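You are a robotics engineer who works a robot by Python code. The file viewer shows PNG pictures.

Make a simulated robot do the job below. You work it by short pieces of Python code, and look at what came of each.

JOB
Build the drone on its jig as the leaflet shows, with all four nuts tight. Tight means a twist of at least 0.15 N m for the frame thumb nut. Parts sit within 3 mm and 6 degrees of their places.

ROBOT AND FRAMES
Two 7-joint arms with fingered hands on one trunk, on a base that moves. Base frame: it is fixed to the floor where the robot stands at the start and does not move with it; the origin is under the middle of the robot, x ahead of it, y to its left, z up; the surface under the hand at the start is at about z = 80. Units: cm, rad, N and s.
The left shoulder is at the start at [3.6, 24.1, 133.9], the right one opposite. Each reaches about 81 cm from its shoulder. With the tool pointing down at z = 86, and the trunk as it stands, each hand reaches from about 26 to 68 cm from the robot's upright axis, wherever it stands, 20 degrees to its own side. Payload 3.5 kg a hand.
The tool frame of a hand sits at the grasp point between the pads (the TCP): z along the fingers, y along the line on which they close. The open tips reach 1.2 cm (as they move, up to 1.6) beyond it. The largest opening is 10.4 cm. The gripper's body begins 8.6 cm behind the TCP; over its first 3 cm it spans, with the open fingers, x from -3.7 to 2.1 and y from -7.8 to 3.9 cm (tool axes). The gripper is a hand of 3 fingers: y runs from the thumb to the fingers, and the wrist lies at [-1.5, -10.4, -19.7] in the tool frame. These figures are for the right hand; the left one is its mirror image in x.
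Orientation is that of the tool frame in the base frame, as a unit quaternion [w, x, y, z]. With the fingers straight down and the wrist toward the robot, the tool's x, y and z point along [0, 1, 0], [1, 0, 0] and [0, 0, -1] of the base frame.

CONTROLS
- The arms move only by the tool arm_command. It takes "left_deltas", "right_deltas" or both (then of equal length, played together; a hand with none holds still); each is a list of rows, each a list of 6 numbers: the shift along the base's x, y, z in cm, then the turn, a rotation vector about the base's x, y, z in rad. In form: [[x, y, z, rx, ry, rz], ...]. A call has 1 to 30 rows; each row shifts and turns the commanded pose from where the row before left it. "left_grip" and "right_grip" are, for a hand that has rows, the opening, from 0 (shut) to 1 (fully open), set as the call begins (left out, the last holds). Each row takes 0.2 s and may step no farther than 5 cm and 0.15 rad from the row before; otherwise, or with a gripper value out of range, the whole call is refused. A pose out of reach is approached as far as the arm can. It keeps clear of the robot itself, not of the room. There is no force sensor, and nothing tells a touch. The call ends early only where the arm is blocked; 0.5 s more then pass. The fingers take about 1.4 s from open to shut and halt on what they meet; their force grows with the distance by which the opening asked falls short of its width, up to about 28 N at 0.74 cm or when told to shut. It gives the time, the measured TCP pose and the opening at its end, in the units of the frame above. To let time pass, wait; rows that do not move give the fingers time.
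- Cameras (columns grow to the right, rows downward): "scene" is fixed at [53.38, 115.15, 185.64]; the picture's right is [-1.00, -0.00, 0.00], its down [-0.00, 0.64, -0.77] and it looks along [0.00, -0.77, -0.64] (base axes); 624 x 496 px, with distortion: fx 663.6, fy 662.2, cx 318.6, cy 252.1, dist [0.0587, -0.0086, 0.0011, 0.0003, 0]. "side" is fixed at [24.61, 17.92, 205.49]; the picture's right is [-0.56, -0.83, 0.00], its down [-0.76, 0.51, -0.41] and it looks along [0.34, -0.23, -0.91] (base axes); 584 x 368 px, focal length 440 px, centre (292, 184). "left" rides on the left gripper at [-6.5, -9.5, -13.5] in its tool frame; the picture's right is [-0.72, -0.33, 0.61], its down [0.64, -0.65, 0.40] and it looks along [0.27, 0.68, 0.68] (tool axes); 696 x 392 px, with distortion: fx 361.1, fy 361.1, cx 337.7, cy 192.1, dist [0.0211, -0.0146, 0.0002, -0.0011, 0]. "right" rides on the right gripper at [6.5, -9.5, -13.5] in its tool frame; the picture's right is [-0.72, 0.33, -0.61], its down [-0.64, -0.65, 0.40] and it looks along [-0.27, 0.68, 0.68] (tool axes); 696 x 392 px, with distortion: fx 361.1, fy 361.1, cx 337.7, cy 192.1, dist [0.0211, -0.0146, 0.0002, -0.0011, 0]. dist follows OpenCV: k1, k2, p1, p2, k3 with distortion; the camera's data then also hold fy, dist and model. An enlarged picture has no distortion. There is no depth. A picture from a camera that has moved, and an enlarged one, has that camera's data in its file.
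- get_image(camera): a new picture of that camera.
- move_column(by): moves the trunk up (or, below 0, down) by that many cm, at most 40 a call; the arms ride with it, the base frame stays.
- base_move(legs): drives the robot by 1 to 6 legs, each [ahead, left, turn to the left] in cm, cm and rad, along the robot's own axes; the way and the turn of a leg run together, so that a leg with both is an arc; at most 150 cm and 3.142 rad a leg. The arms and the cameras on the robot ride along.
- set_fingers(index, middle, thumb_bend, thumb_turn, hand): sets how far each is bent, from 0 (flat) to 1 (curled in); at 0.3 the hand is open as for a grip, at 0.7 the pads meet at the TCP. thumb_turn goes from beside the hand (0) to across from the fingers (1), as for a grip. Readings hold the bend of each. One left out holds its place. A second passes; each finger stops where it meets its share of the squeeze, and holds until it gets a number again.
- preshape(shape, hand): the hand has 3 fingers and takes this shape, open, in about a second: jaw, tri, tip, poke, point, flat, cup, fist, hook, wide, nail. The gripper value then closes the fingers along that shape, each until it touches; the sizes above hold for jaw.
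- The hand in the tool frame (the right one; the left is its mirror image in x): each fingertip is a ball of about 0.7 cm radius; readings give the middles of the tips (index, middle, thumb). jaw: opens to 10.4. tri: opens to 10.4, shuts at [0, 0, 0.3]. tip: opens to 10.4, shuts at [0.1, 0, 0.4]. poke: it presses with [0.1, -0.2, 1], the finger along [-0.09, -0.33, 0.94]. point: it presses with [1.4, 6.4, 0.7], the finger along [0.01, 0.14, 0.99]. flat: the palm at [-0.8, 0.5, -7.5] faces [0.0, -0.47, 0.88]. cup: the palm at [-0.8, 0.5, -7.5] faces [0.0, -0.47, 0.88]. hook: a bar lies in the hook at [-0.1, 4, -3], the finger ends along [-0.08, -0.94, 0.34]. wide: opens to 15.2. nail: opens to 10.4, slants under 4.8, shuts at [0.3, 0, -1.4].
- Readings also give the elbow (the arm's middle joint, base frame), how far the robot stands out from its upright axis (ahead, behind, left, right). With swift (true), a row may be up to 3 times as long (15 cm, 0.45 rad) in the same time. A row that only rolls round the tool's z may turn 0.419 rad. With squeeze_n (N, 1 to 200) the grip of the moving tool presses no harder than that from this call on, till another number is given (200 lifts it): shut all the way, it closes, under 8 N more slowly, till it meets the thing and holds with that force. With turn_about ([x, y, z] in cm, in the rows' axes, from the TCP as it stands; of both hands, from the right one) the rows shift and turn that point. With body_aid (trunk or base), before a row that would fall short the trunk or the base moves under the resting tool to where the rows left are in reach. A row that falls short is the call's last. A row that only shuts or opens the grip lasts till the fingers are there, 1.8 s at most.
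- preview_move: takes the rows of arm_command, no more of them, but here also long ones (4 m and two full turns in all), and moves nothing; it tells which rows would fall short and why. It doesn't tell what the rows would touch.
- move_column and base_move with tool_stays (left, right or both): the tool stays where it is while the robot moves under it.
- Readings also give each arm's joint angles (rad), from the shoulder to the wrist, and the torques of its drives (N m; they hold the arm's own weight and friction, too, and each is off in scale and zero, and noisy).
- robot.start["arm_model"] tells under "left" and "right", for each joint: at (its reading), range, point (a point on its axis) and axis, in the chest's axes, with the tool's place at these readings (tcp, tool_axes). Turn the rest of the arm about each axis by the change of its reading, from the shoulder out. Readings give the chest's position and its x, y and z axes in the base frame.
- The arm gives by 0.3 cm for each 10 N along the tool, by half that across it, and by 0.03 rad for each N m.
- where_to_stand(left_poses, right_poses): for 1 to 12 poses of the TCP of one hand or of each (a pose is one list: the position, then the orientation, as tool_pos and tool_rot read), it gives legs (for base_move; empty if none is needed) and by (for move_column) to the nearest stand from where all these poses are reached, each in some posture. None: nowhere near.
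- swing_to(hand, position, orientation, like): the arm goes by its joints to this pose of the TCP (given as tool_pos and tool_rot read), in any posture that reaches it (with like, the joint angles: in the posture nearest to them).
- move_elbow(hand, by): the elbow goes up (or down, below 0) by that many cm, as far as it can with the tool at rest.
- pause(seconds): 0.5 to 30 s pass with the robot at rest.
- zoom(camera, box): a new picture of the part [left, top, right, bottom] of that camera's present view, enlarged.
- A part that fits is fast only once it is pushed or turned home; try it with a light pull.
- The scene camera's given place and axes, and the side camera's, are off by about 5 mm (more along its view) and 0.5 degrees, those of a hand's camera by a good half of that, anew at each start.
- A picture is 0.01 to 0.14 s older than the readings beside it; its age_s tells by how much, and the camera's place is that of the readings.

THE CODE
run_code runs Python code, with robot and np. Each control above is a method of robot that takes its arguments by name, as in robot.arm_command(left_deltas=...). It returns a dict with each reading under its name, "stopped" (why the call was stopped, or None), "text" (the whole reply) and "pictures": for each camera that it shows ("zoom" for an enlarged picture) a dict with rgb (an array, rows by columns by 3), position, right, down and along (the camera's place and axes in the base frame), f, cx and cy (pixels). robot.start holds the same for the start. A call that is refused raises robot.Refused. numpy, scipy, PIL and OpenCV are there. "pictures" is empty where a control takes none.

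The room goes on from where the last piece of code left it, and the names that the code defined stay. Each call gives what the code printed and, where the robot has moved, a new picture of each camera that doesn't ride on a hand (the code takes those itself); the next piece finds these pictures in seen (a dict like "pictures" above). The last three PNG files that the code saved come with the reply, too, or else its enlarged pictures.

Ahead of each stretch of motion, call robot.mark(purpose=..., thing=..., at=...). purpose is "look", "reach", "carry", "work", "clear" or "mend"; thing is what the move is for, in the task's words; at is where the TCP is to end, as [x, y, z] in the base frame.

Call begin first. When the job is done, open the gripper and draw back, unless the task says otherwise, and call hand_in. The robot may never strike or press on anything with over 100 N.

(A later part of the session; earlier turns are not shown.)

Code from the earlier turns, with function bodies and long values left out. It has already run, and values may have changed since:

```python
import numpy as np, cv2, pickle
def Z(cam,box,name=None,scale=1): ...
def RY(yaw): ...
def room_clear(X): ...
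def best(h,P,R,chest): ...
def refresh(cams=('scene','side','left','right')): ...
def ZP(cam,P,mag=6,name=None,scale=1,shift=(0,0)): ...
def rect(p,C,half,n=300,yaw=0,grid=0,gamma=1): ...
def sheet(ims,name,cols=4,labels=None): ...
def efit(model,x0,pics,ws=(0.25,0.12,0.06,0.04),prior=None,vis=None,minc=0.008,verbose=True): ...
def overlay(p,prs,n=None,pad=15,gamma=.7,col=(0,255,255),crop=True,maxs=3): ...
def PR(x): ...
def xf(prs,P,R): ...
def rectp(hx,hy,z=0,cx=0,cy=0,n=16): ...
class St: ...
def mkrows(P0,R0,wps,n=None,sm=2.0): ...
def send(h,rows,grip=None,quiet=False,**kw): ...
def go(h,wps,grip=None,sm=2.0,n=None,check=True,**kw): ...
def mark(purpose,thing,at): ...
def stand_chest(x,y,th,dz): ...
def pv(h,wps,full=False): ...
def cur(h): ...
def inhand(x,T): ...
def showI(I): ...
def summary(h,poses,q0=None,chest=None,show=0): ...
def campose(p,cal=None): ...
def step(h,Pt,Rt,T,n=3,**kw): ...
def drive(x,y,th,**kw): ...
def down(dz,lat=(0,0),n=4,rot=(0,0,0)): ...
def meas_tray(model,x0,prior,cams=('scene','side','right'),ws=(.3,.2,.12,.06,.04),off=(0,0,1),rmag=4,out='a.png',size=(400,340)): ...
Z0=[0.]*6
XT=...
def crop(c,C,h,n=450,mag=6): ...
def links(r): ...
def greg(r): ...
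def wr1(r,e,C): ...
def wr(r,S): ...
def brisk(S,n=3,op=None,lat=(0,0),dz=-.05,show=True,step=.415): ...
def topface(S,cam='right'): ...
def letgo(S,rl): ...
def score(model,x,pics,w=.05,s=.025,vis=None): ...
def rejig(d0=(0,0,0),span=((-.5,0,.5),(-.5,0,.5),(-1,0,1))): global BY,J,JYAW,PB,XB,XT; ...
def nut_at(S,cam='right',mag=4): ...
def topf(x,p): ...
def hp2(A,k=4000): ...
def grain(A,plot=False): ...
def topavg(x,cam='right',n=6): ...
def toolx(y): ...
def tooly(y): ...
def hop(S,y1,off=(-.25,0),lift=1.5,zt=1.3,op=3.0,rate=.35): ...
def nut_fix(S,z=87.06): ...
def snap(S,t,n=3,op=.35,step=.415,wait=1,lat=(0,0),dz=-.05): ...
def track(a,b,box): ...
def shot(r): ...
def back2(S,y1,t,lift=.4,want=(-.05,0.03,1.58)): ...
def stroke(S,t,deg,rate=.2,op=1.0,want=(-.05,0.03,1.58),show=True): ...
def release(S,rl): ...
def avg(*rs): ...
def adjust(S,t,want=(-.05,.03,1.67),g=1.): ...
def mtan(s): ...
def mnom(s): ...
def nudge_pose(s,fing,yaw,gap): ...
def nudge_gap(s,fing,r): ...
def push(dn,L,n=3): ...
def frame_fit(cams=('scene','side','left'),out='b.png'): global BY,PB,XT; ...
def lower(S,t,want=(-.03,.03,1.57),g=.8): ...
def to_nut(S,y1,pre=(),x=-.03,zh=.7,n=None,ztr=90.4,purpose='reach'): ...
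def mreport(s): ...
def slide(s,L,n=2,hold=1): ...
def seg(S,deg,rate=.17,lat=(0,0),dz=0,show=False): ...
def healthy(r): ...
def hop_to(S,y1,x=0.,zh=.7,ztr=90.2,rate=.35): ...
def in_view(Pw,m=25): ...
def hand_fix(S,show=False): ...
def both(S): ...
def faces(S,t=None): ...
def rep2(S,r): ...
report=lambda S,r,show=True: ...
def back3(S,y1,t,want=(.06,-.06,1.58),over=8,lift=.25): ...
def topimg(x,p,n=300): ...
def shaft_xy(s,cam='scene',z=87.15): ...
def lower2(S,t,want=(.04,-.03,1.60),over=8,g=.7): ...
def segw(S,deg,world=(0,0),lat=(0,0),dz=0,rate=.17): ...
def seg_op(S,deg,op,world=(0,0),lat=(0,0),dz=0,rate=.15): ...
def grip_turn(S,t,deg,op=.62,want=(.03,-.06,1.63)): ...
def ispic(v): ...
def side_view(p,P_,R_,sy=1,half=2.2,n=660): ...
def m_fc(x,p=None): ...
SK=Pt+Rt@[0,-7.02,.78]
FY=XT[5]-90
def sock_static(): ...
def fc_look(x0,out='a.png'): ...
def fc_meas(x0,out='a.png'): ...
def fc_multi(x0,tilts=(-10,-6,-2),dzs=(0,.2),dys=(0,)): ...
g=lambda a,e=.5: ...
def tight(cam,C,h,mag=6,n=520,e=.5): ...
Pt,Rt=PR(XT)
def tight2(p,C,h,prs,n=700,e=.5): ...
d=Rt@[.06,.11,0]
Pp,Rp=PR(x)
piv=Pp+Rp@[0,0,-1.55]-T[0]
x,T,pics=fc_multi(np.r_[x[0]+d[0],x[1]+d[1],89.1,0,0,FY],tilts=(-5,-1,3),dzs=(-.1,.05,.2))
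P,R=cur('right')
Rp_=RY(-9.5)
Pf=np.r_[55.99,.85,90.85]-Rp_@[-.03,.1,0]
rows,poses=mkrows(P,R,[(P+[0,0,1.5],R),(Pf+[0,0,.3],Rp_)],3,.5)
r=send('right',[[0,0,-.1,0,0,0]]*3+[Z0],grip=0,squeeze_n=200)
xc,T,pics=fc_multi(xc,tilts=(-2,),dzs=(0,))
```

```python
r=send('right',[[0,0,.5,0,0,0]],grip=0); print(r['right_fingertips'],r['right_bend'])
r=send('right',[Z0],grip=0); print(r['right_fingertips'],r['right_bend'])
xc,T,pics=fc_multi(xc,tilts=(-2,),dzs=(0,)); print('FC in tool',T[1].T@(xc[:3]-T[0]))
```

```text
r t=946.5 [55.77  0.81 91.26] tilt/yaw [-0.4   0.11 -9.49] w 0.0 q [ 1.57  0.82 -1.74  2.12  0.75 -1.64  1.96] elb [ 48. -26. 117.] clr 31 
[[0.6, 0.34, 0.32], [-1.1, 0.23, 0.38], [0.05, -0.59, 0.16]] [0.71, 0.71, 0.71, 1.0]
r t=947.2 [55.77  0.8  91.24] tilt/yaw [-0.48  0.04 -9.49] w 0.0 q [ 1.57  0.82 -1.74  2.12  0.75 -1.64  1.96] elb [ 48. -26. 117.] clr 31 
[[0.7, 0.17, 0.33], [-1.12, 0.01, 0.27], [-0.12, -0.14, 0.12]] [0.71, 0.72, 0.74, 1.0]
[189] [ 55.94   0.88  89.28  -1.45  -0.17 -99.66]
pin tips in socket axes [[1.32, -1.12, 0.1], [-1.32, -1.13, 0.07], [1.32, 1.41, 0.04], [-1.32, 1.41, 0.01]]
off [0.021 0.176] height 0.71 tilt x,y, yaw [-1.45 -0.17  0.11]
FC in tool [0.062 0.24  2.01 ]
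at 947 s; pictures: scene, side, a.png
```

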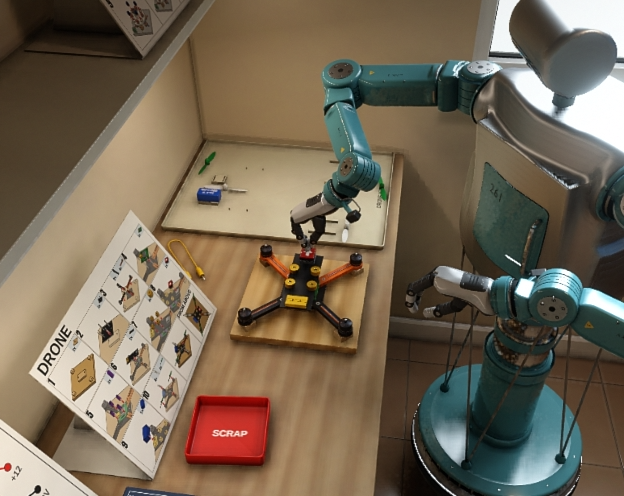

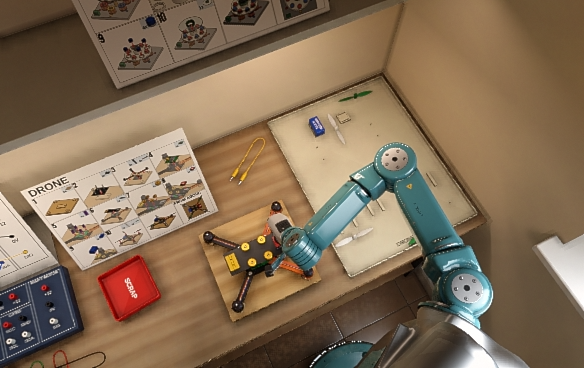

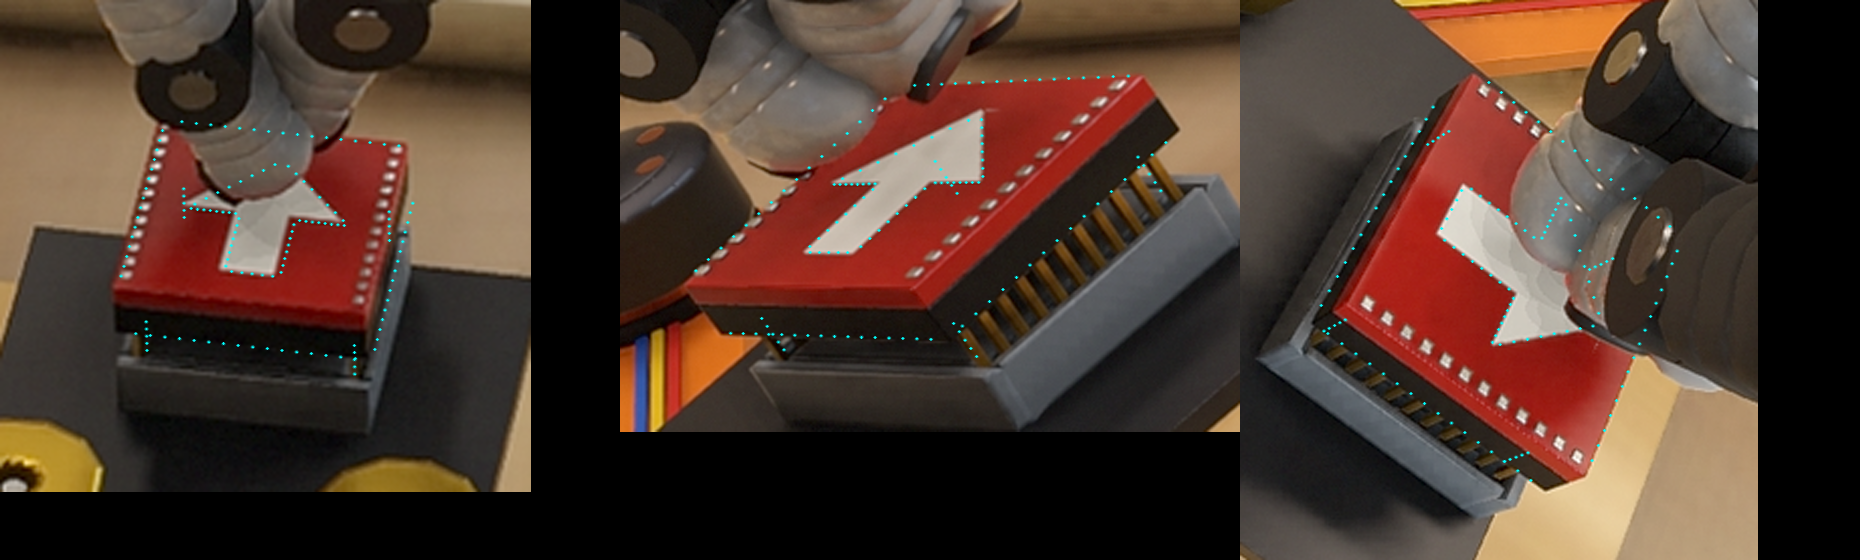

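```python
P,R=cur('right'); l=R@np.r_[.17,.15,0]; mark('work','flight controller',list(P+[l[0],l[1],-1.6]))
r=send('right',[[float(l[0]),float(l[1]),-.5,0,0,0],[0,0,-.45,0,0,0],[0,0,-.45,0,0,0],[0,0,-.4,0,0,0]]); print(r['right_fingertips']); wr(r,(-1,-1))
xc,T,pics=fc_multi(xc-[0,0,.7,0,0,0],tilts=(-6,0,6),dzs=(0,.3,.6)); print('FC in tool',T[1].T@(xc[:3]-T[0]))
```

```text
r t=948.4 [56.05  0.98 90.09] tilt/yaw [-0.5  -0.12 -9.41] w 0.0 q [ 1.54  0.81 -1.75  2.09  0.72 -1.62  1.96] elb [ 48. -26. 116.] clr 30 
[[0.58, 0.13, 0.32], [-1.12, 0.01, 0.27], [-0.12, -0.14, 0.12]]
   Ftool [ 4.8 -1.4 10. ] cw 0.14+-0.06
[153, 133, 140, 140, 151, 132, 137, 166, 135] [ 56.07   0.75  88.71   2.78   1.74 -98.69]
pin tips in socket axes [[1.44, -1.11, -0.61], [-1.2, -1.16, -0.52], [1.39, 1.43, -0.5], [-1.25, 1.38, -0.41]]
off [0.157 0.05 ] height 0.14 tilt x,y, yaw [2.78 1.74 1.08]
FC in tool [-0.224 -0.091  1.266]
at 948 s; pictures: scene, side, a.png
```

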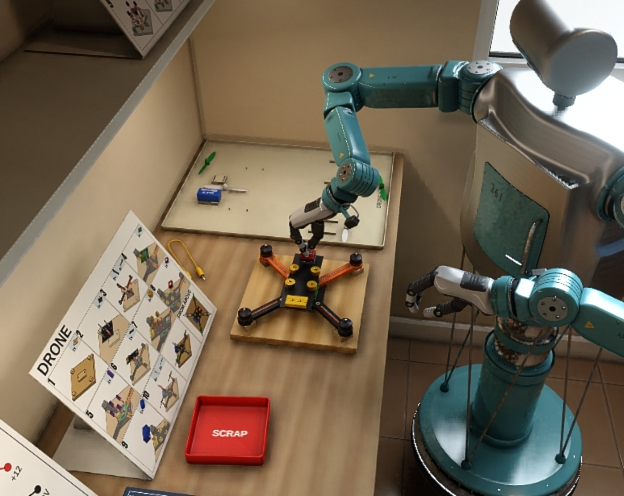

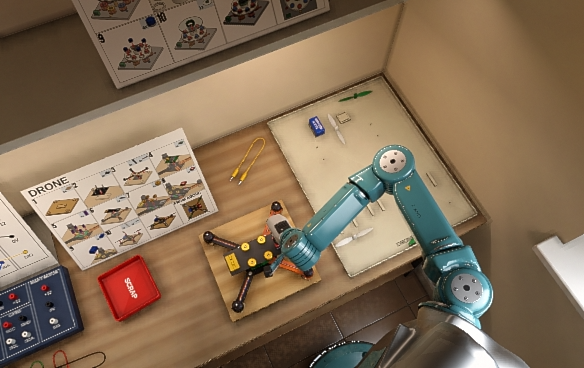

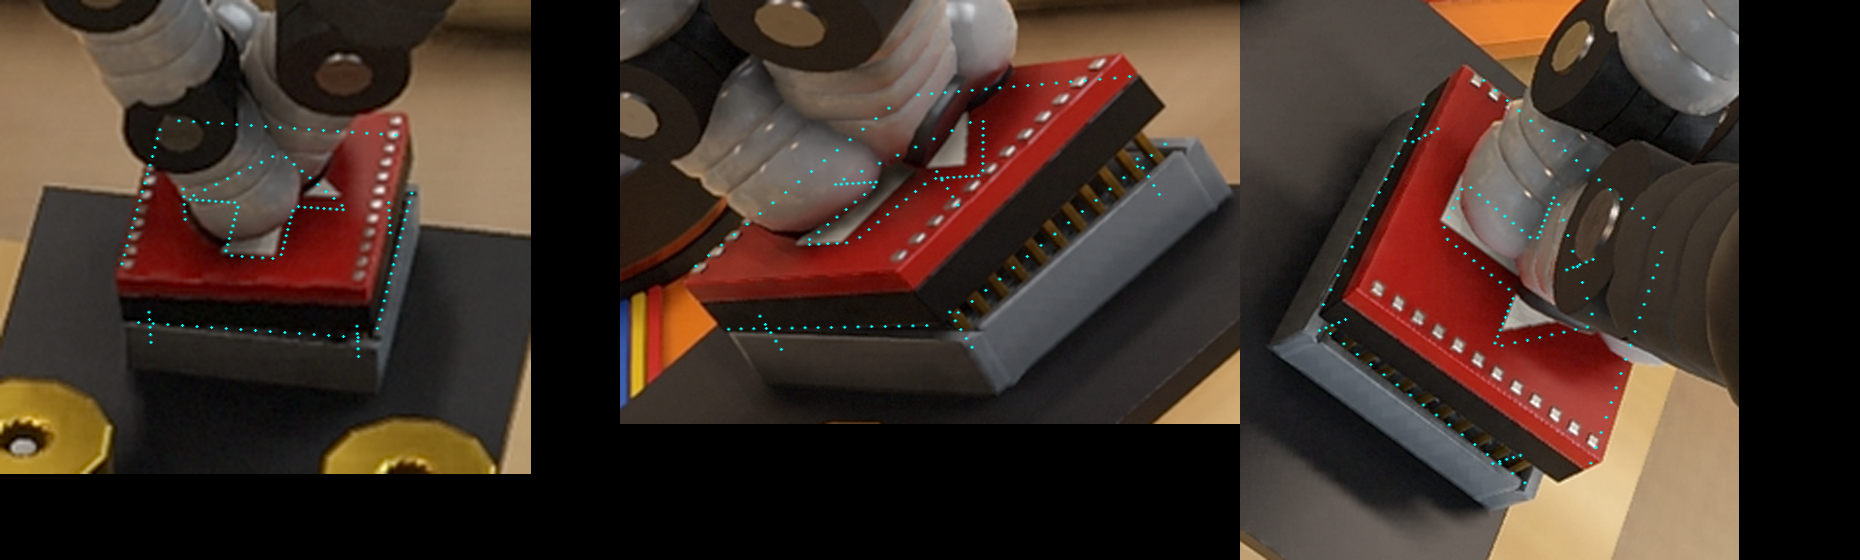

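```python
import inspect
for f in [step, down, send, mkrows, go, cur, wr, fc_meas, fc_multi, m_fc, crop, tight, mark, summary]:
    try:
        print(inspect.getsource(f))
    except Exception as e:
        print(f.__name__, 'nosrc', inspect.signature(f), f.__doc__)
print(cur('right'))
```

```text
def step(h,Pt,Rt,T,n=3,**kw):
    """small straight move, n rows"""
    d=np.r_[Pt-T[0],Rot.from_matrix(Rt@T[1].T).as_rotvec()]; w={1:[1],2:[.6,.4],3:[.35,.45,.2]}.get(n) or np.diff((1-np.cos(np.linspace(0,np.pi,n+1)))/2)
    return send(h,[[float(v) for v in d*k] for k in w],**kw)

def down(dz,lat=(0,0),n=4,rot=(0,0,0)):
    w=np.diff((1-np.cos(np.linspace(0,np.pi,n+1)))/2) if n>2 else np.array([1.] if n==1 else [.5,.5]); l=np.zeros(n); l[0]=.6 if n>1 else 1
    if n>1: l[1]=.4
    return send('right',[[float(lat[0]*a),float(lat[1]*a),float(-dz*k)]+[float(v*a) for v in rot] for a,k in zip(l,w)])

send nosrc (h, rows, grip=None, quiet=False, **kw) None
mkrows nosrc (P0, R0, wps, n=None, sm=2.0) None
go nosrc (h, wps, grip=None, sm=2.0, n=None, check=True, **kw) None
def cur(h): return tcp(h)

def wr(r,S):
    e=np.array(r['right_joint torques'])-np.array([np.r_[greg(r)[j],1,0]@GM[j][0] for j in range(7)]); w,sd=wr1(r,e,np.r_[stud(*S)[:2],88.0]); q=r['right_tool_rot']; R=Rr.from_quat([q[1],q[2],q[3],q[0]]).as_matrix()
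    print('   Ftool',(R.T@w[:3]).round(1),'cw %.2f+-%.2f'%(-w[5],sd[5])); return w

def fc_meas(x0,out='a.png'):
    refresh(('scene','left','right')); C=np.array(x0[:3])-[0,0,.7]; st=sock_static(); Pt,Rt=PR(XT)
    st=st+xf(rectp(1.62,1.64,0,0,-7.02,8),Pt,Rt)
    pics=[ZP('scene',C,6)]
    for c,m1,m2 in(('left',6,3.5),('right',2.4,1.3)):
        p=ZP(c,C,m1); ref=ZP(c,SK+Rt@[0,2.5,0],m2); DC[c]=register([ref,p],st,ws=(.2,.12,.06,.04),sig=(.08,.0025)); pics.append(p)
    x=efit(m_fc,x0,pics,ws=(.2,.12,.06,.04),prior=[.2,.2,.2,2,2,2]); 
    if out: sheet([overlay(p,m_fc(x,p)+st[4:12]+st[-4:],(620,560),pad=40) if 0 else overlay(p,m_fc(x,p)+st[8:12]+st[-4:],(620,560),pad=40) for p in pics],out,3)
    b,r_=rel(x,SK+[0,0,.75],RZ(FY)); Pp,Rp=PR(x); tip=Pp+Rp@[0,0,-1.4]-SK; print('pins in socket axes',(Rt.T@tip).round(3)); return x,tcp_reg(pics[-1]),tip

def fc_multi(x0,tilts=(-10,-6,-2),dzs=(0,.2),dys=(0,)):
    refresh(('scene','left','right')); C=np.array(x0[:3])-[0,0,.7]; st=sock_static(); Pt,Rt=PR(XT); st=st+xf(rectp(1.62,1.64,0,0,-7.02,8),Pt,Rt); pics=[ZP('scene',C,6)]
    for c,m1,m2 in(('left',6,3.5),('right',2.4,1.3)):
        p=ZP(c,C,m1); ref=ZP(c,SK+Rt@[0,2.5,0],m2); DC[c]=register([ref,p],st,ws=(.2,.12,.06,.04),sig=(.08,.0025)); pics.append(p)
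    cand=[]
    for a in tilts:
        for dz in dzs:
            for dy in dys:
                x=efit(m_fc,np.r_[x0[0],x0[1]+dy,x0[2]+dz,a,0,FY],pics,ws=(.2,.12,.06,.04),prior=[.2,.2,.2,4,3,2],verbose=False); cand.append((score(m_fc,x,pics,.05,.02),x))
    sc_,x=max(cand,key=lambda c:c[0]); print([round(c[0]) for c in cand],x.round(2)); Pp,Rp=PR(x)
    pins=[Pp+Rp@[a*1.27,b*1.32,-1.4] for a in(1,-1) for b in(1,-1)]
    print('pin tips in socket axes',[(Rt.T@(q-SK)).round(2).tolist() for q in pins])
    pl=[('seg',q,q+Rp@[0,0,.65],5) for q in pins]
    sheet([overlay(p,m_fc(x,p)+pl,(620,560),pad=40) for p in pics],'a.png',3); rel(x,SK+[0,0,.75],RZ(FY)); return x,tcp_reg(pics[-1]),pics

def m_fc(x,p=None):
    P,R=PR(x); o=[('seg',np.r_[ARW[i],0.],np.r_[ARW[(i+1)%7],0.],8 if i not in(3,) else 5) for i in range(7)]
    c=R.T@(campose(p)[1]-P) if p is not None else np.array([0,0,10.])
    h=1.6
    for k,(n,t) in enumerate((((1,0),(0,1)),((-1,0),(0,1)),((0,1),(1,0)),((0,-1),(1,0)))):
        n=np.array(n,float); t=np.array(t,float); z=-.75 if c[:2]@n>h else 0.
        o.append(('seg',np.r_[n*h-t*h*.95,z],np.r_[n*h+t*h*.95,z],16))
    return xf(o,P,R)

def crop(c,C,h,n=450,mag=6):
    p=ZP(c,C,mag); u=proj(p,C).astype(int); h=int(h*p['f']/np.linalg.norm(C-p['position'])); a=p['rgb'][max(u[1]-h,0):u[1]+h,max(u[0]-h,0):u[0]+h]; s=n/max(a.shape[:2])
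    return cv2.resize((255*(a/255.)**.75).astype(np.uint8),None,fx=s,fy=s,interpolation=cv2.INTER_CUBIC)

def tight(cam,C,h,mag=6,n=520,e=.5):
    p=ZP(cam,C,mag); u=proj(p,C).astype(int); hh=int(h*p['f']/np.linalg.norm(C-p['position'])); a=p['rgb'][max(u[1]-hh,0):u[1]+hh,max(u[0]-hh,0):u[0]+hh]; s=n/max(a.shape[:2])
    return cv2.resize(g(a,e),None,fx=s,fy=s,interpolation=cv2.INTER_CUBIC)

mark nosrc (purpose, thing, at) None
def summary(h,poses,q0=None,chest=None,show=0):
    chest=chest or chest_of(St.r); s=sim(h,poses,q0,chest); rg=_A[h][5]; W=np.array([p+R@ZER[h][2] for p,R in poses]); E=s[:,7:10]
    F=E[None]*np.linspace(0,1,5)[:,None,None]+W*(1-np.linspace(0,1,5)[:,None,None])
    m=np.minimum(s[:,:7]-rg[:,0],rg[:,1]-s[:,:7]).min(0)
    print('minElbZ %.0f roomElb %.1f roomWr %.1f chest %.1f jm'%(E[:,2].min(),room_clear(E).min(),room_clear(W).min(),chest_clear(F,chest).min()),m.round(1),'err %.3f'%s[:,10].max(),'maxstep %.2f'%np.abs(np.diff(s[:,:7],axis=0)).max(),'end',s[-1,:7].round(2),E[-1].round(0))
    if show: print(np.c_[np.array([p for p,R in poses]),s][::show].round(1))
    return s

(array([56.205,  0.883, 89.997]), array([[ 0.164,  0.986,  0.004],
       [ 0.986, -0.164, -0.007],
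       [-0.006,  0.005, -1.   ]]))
at 948 s; pictures: none, as the robot has not moved
```

```python
refresh(('scene','left','right','side'))
C=SK+[0,0,.4]
sheet([tight('scene',C,3.5,6,600),tight('left',C,3.5,6,600),tight('right',C,3.5,3,600)],'a.png',3)
print(SK, toolx(-9.4), tooly(-9.4))
print(St.r['text'][:1500] if 'text' in St.r else None)
```

```text
[55.915  0.701 87.82 ] [0.163 0.987 0.   ] [ 0.987 -0.163  0.   ]
time_s: 948.4
left_tool_pos: [35.91, 35.52, 106.34]
left_tool_rot: [0.242, 0.789, 0.548, 0.136]
left_width: 1.19
left_shape: jaw
left_bend: [0.66, 0.66, 0.65, 1.0]
left_fingertips: [[-0.57, 1.12, 0.44], [1.1, 1.24, 0.36], [-0.02, -1.34, 0.38]]
left_joint angles: [0.644, 1.272, -0.511, 2.374, 1.216, -0.576, 0.25]
left_joint torques: [7.01, 6.28, 6.11, 1.09, 0.18, 0.82, 0.03]
left_elbow: [-6.6, 54.99, 112.34]
right_tool_pos: [56.05, 0.98, 90.09]
right_tool_rot: [0.004, 0.763, 0.647, -0.002]
right_width: 0.0
right_shape: jaw
right_bend: [0.71, 0.72, 0.74, 1.0]
right_fingertips: [[0.58, 0.13, 0.32], [-1.12, 0.01, 0.27], [-0.12, -0.14, 0.12]]
right_joint angles: [1.538, 0.806, -1.747, 2.089, 0.719, -1.623, 1.96]
right_joint torques: [7.43, -0.68, 3.03, 0.85, 0.33, 0.8, 0.08]
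right_elbow: [47.66, -25.91, 115.93]
right joints allow a turn about the tool's z of: [1.222, -1.396]
trunk travel left (down, up): [-29.5, 45.9]
robot x, y, heading: [2.86, 1.64, 0.432]
stands out: [52.4, 24.0, 59.8, 50.4]
chest position: [6.91, 3.61, 120.41]
chest axes: [[0.9002, 0.4158, -0.129], [-0.4193, 0.9078, 0.0], [0.1171, 0.0541, 0.9916]]
at 948 s; pictures: a.png
```

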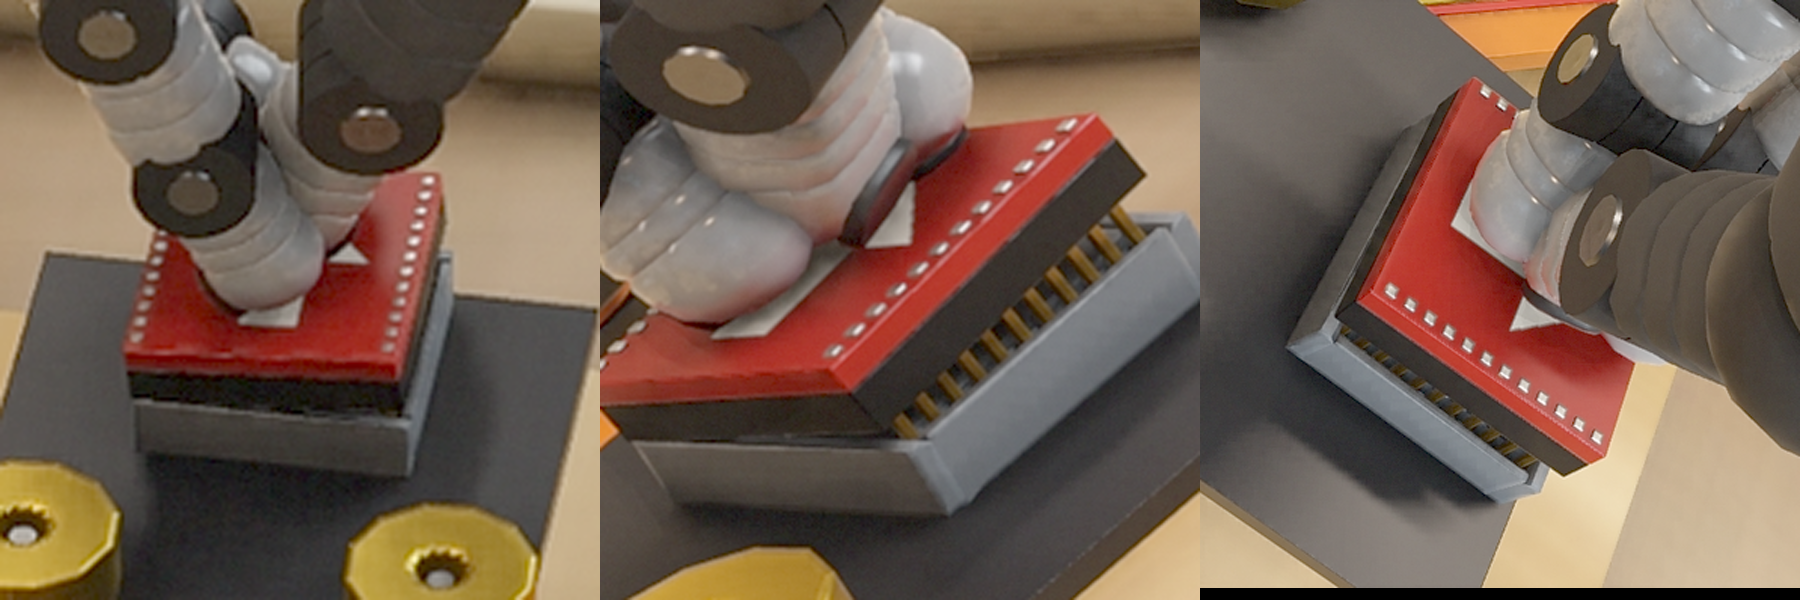

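```python
mark('work','red flight controller',[56.0,0.6,89.4])
lat=-0.4*toolx(-9.4)
r=down(0.7,lat[:2],4)
print(r['right_tool_pos'],r['right_fingertips'],r['right_bend'])
try: w=wr(r,(1,-1))
except Exception as e: print(e)
refresh(('scene','left','right'))
sheet([tight('scene',C,3.5,6,600),tight('left',C,3.5,6,600),tight('right',C,3.5,3,600)],'a.png',3)
```

```text
r t=949.4 [56.12  0.79 89.74] tilt/yaw [-0.04 -0.48 -9.41] w 0.0 q [ 1.53  0.82 -1.75  2.1   0.7  -1.61  1.97] elb [ 47. -26. 115.] clr 29 
[56.12, 0.79, 89.74] [[0.66, -0.02, 0.26], [-1.12, 0.01, 0.27], [-0.12, -0.14, 0.12]] [0.71, 0.72, 0.74, 1.0]
   Ftool [ 2.2  1.4 17.9] cw 0.19+-0.07
at 949 s; pictures: scene, side, a.png
```

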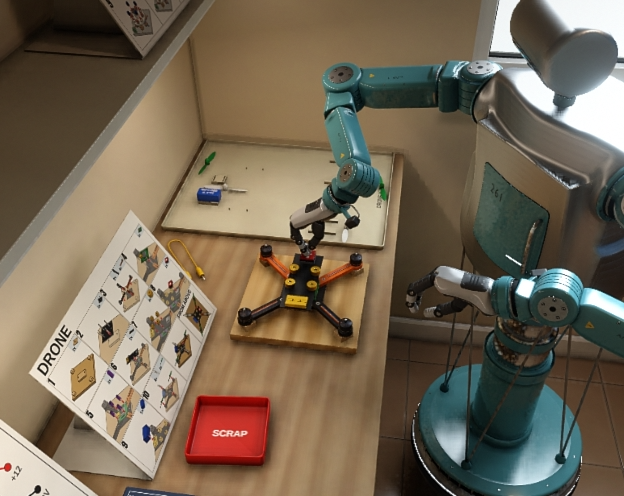

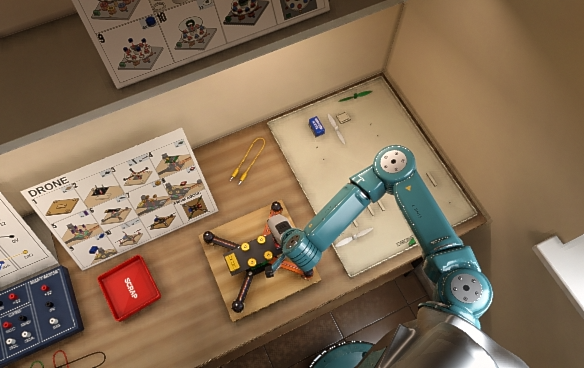

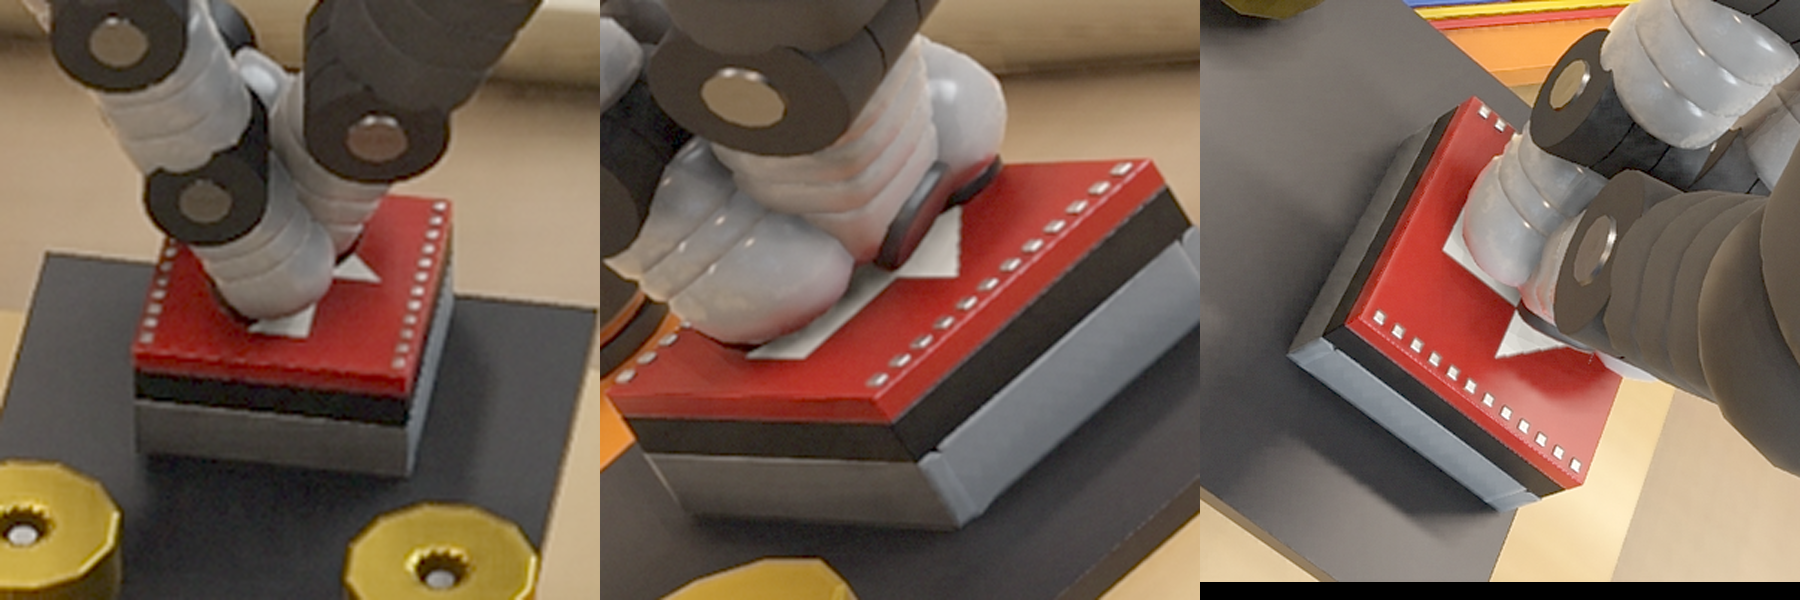

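```python
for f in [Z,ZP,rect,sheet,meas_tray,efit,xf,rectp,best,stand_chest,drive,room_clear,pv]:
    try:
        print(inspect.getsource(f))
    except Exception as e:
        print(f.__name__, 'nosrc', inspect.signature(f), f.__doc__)
a=robot.zoom(camera='side',box=[110,180,220,250])['pictures']['zoom']['rgb']
b=robot.zoom(camera='scene',box=[100,290,220,480])['pictures']['zoom']['rgb']
from PIL import Image
Image.fromarray(a).save('a.png'); Image.fromarray(b).save('b.png')
```

```text
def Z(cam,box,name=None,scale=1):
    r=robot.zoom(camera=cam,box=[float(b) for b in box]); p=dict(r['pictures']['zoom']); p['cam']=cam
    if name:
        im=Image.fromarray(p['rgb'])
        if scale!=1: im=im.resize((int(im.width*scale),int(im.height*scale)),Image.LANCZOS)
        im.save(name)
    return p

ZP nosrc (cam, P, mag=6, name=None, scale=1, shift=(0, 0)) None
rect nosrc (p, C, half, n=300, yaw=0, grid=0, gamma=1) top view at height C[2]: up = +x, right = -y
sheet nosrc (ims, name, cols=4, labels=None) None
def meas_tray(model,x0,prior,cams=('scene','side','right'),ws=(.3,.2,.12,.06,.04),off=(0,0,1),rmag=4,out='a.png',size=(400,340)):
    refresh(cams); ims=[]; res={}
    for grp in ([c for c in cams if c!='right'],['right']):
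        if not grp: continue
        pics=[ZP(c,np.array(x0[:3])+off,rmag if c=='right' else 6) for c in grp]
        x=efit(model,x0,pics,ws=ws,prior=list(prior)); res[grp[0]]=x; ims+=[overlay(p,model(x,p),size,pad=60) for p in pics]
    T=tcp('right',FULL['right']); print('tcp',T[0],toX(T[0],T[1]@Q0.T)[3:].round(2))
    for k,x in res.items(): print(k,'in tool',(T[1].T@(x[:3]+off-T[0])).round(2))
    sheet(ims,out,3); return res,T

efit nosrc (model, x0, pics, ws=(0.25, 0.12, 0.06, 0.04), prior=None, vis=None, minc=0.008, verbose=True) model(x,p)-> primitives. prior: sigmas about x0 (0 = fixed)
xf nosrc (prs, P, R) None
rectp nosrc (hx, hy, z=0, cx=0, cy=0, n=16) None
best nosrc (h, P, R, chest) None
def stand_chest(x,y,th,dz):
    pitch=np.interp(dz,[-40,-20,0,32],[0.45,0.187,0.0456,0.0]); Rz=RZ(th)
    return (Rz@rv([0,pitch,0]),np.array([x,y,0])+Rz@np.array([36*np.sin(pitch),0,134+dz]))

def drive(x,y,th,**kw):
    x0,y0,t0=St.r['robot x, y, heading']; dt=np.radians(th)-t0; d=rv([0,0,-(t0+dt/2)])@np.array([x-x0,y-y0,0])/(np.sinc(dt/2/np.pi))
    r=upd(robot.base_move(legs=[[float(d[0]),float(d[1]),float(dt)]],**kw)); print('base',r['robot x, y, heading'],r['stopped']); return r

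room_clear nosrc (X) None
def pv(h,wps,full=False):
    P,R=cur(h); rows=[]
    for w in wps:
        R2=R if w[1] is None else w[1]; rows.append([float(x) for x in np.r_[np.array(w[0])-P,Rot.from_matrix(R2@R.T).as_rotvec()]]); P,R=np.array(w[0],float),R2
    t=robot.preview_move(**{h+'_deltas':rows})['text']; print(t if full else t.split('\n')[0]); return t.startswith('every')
at 949 s; pictures: a.png, b.png
```

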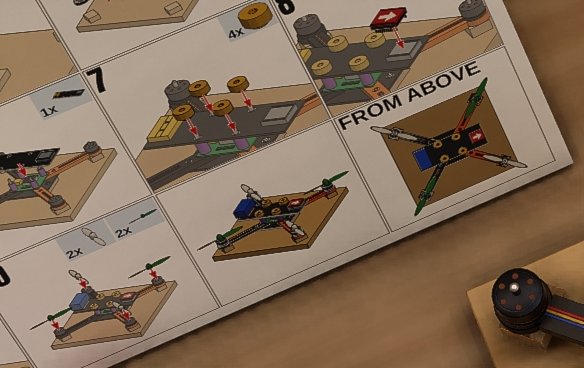

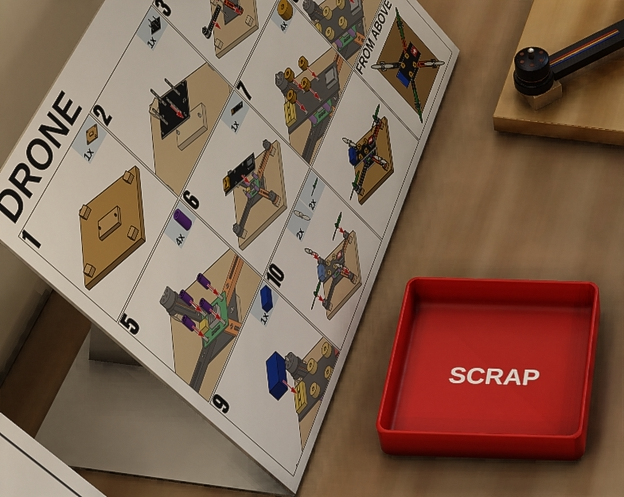

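```python
a=robot.zoom(camera='side',box=[70,228,135,270])['pictures']['zoom']['rgb']
b=robot.zoom(camera='scene',box=[140,405,200,455])['pictures']['zoom']['rgb']
sheet([cv2.resize(g(a,.7),None,fx=1.5,fy=1.5,interpolation=cv2.INTER_CUBIC),cv2.resize(g(np.rot90(b,-1).copy(),.7),None,fx=1.2,fy=1.2,interpolation=cv2.INTER_CUBIC)],'a.png',2)
Bc=np.array([83.0,-31.5,82.5])
refresh(('scene','side'))
sheet([tight('scene',Bc,6,6,800,.8),tight('side',Bc,6,6,800,.8)],'b.png',2)
YS=PR(XT)[0]+PR(XT)[1]@[0,7.2,.8]
sheet([tight('scene',YS,3.5,6,600,.8),tight('side',YS,3.5,6,600,.8),tight('left',YS,3.5,6,600,.8)],'c.png',3)
```

```text
at 949 s; pictures: a.png, b.png, c.png
```

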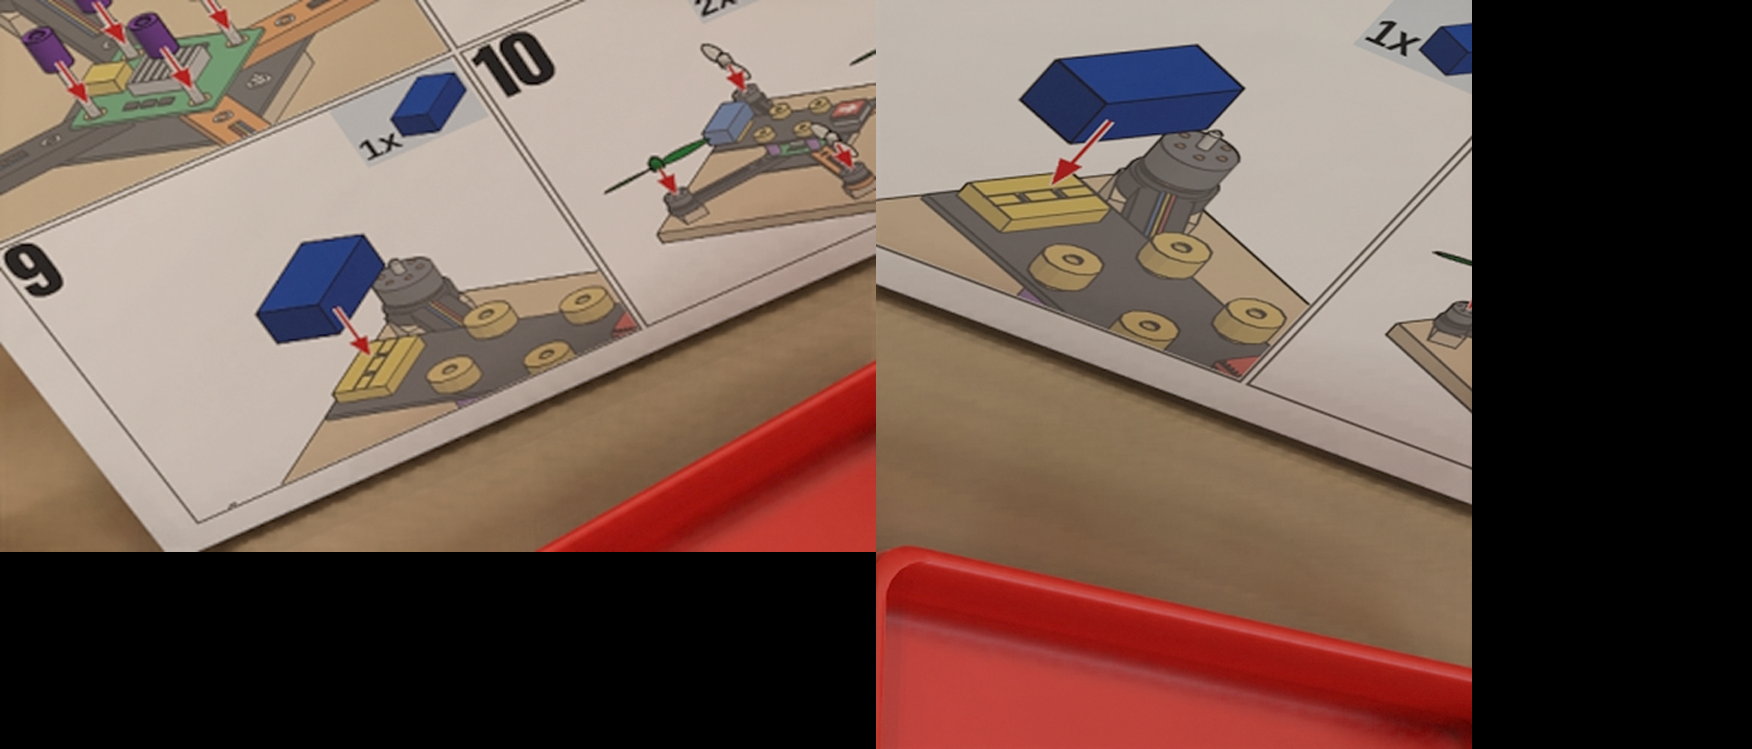

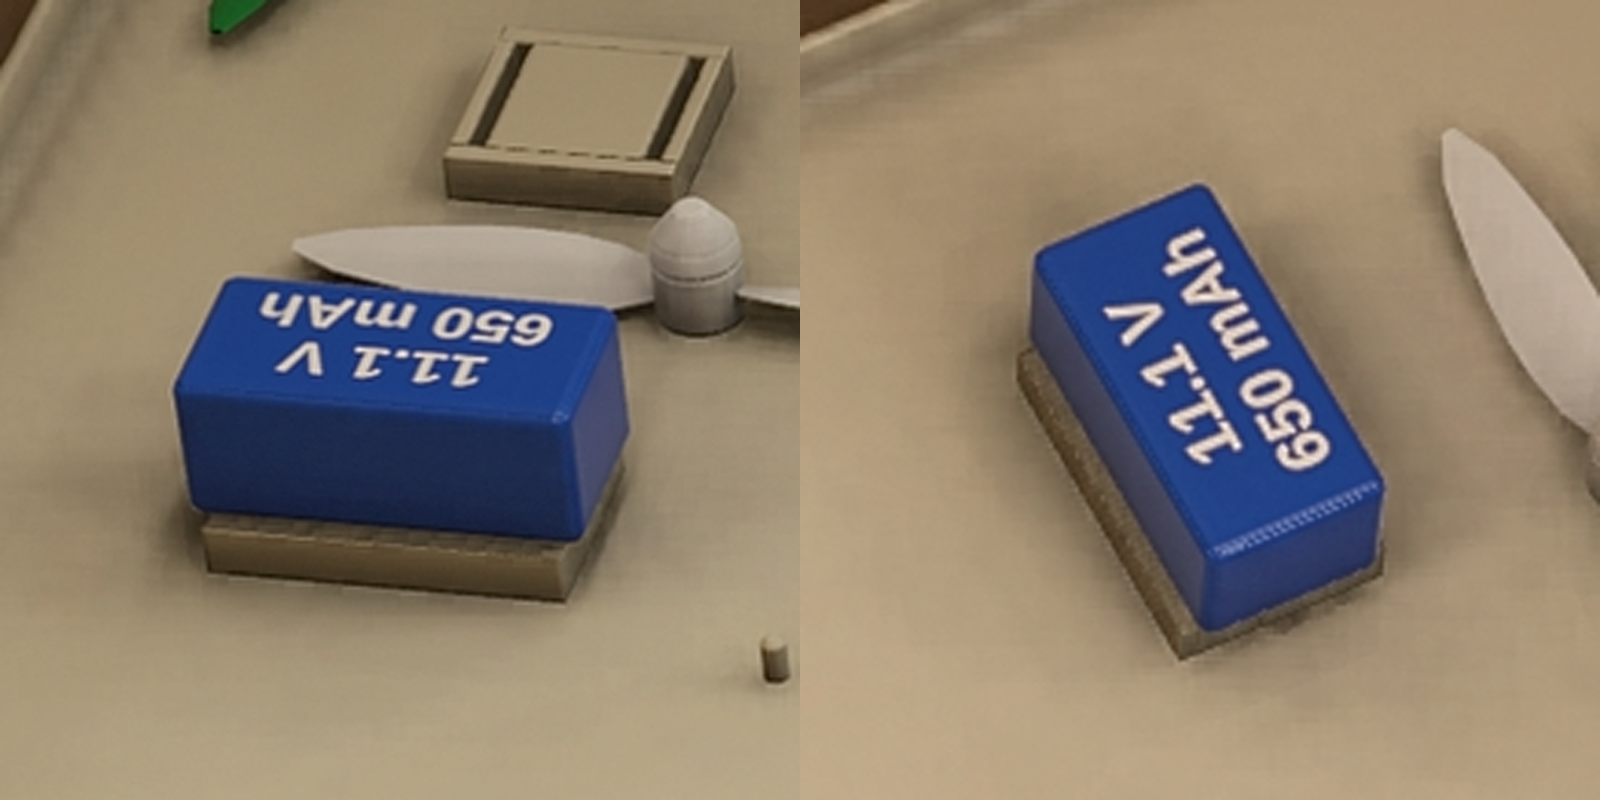

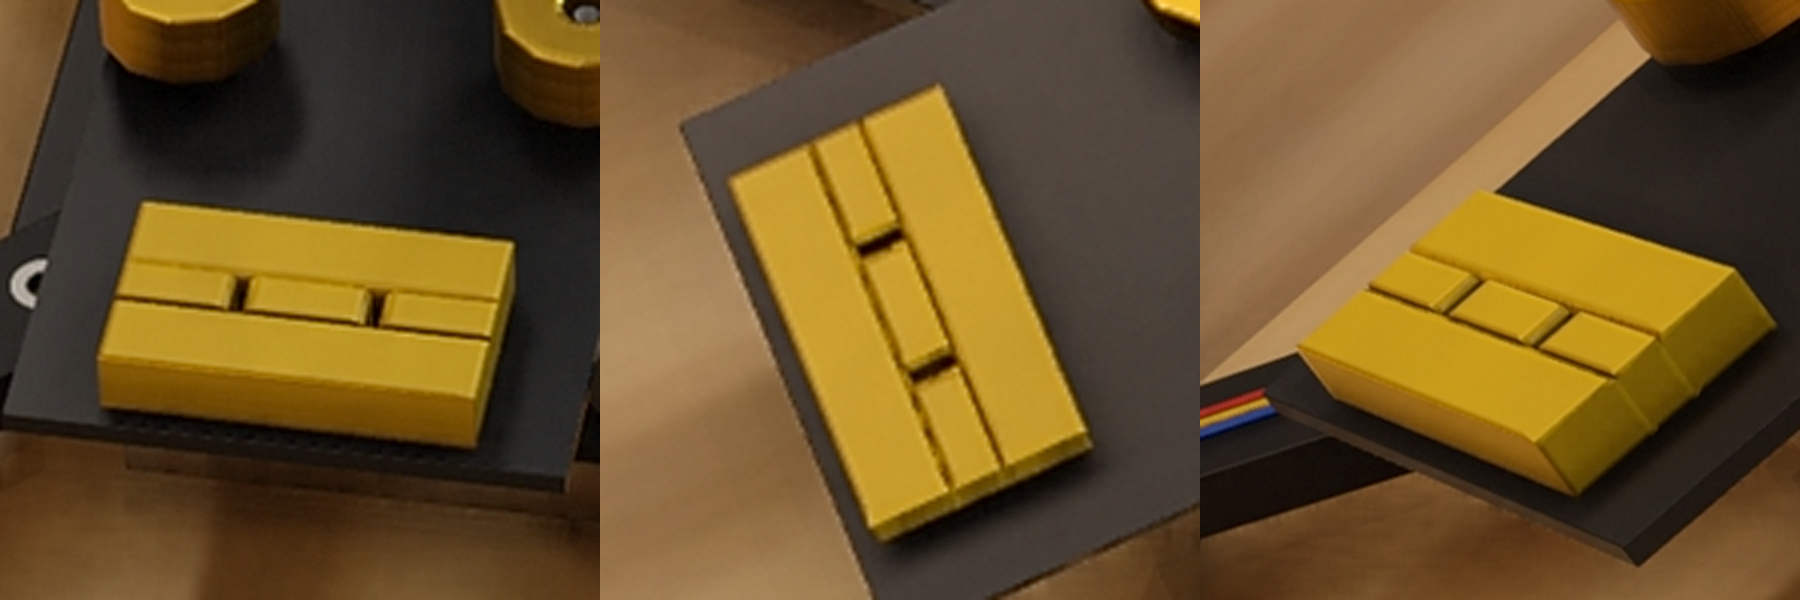

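```python
def boxvis(hx,hy,H,c,rr=0.0):
    """box edges (top at z=0) visible from c (in box frame); silhouettes pulled in for edge radius rr"""
    o=[]; vis={'+x':c[0]>hx,'-x':c[0]<-hx,'+y':c[1]>hy,'-y':c[1]<-hy,'+z':c[2]>0,'-z':c[2]<-H}
    N={'+x':np.array([1.,0,0]),'-x':np.array([-1.,0,0]),'+y':np.array([0,1.,0]),'-y':np.array([0,-1.,0]),'+z':np.array([0,0,1.]),'-z':np.array([0,0,-1.])}
    hh=np.array([hx,hy,H/2]); c0=np.array([0,0,-H/2]); ks=list(N)
    for i,a in enumerate(ks):
        for b in ks[i+1:]:
            if a[1]==b[1] or not(vis[a] or vis[b]): continue
            t=np.abs(np.cross(N[a],N[b])); m=c0+(N[a]+N[b])*(hh-rr); L=(t*hh).sum()-max(rr,.05)*1.3
            if vis[a] and vis[b]: n=(N[a]+N[b])/2**.5; sil=False
            else:
                v=c-m; n=np.cross(t,v); n/=np.linalg.norm(n); n*=np.sign(n@(N[a]+N[b])); sil=True
            o.append((('seg',m+n*rr-t*L,m+n*rr+t*L,int(6+L*6)),sil,a+b))
    return o
BT=[2.7,1.35,2.2,.15]
def m_bat(x,p=None,silonly=True):
    P,R=PR(x[:6]); d=BT if len(x)==6 else list(x[6:9])+[BT[3]]
    c=R.T@(campose(p)[1]-P) if p is not None else np.array([0,0,10.])
    return xf([e for e,s,k in boxvis(d[0],d[1],d[2],c,d[3]) if s or not silonly],P,R)
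refresh(('scene','side'))
pics=[ZP(c,Bc,6) for c in('scene','side')]
x=efit(m_bat,np.r_[83.0,-31.5,83.4,0,0,-9,2.75,1.35,2.2],pics,ws=(.4,.25,.12,.06,.04),prior=[1,1,1,0,0,5,.5,.5,.5])
print(x.round(3))
sheet([overlay(p,m_bat(x,p),(800,700),pad=60) for p in pics],'a.png',2)
```

```text
Traceback (most recent call last):
  File "code456", line 22, in <module>
    x=efit(m_bat,np.r_[83.0,-31.5,83.4,0,0,-9,2.75,1.35,2.2],pics,ws=(.4,.25,.12,.06,.04),prior=[1,1,1,0,0,5,.5,.5,.5])
ValueError: negative dimensions are not allowed
at 949 s; pictures: 6025_zoom.png, 6026_zoom.png
```

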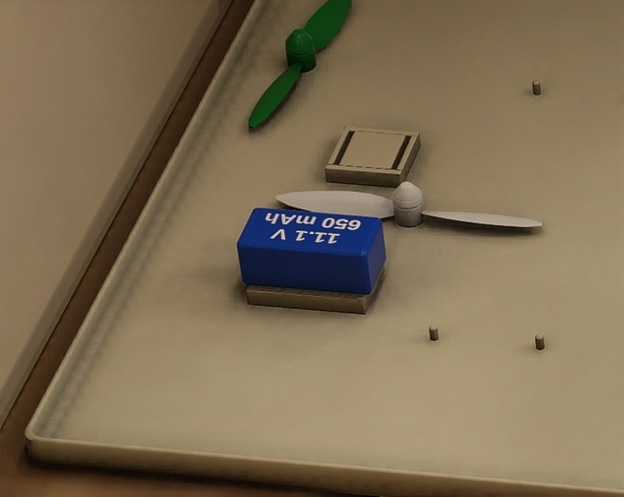

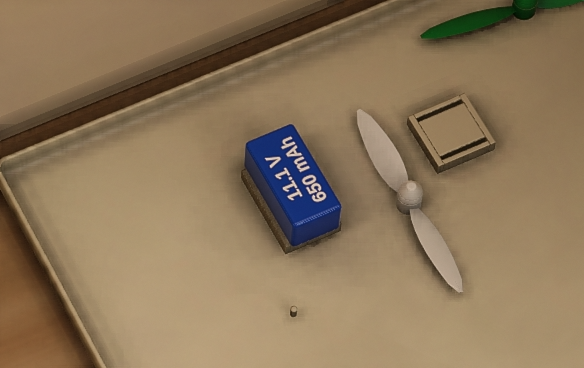

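```python
def boxvis(hx,hy,H,c,rr=0.0):
    o=[]; vis={'+x':c[0]>2.7,'-x':c[0]<-2.7,'+y':c[1]>1.35,'-y':c[1]<-1.35,'+z':c[2]>0,'-z':c[2]<-2.2}
    N={'+x':np.array([1.,0,0]),'-x':np.array([-1.,0,0]),'+y':np.array([0,1.,0]),'-y':np.array([0,-1.,0]),'+z':np.array([0,0,1.]),'-z':np.array([0,0,-1.])}
    hh=np.array([hx,hy,H/2]); c0=np.array([0,0,-H/2]); ks=list(N)
    for i,a in enumerate(ks):
        for b in ks[i+1:]:
            if a[1]==b[1] or not(vis[a] or vis[b]): continue
            t=np.abs(np.cross(N[a],N[b])); m=c0+(N[a]+N[b])*(hh-rr); L=(t*hh).sum()-max(rr,.05)*1.3
            if vis[a] and vis[b]: n=(N[a]+N[b])/2**.5; sil=False
            else:
                v=c-m; n=np.cross(t,v); n/=np.linalg.norm(n); n*=np.sign(n@(N[a]+N[b])); sil=True
            o.append((('seg',m+n*rr-t*L,m+n*rr+t*L,24 if t[0] else 12),sil,a+b))
    return o
try:
    x=efit(m_bat,np.r_[83.0,-31.5,83.4,0,0,-9,2.75,1.35,2.2],pics,ws=(.4,.25,.12,.06,.04),prior=[1,1,1,0,0,5,.5,.5,.5])
    print(x.round(3))
    sheet([overlay(p,m_bat(x,p),(800,700),pad=60) for p in pics],'a.png',2)
except Exception as e:
    import traceback; traceback.print_exc()
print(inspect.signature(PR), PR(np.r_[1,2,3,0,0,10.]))
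```

```text
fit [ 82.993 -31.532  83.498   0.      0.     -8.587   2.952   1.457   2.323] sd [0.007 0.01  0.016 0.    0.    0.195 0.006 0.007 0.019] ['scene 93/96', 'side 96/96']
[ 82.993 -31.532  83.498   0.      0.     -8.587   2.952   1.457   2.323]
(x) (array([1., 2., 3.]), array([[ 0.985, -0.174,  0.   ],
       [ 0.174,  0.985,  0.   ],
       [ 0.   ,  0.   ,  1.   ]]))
at 949 s; pictures: a.png
```

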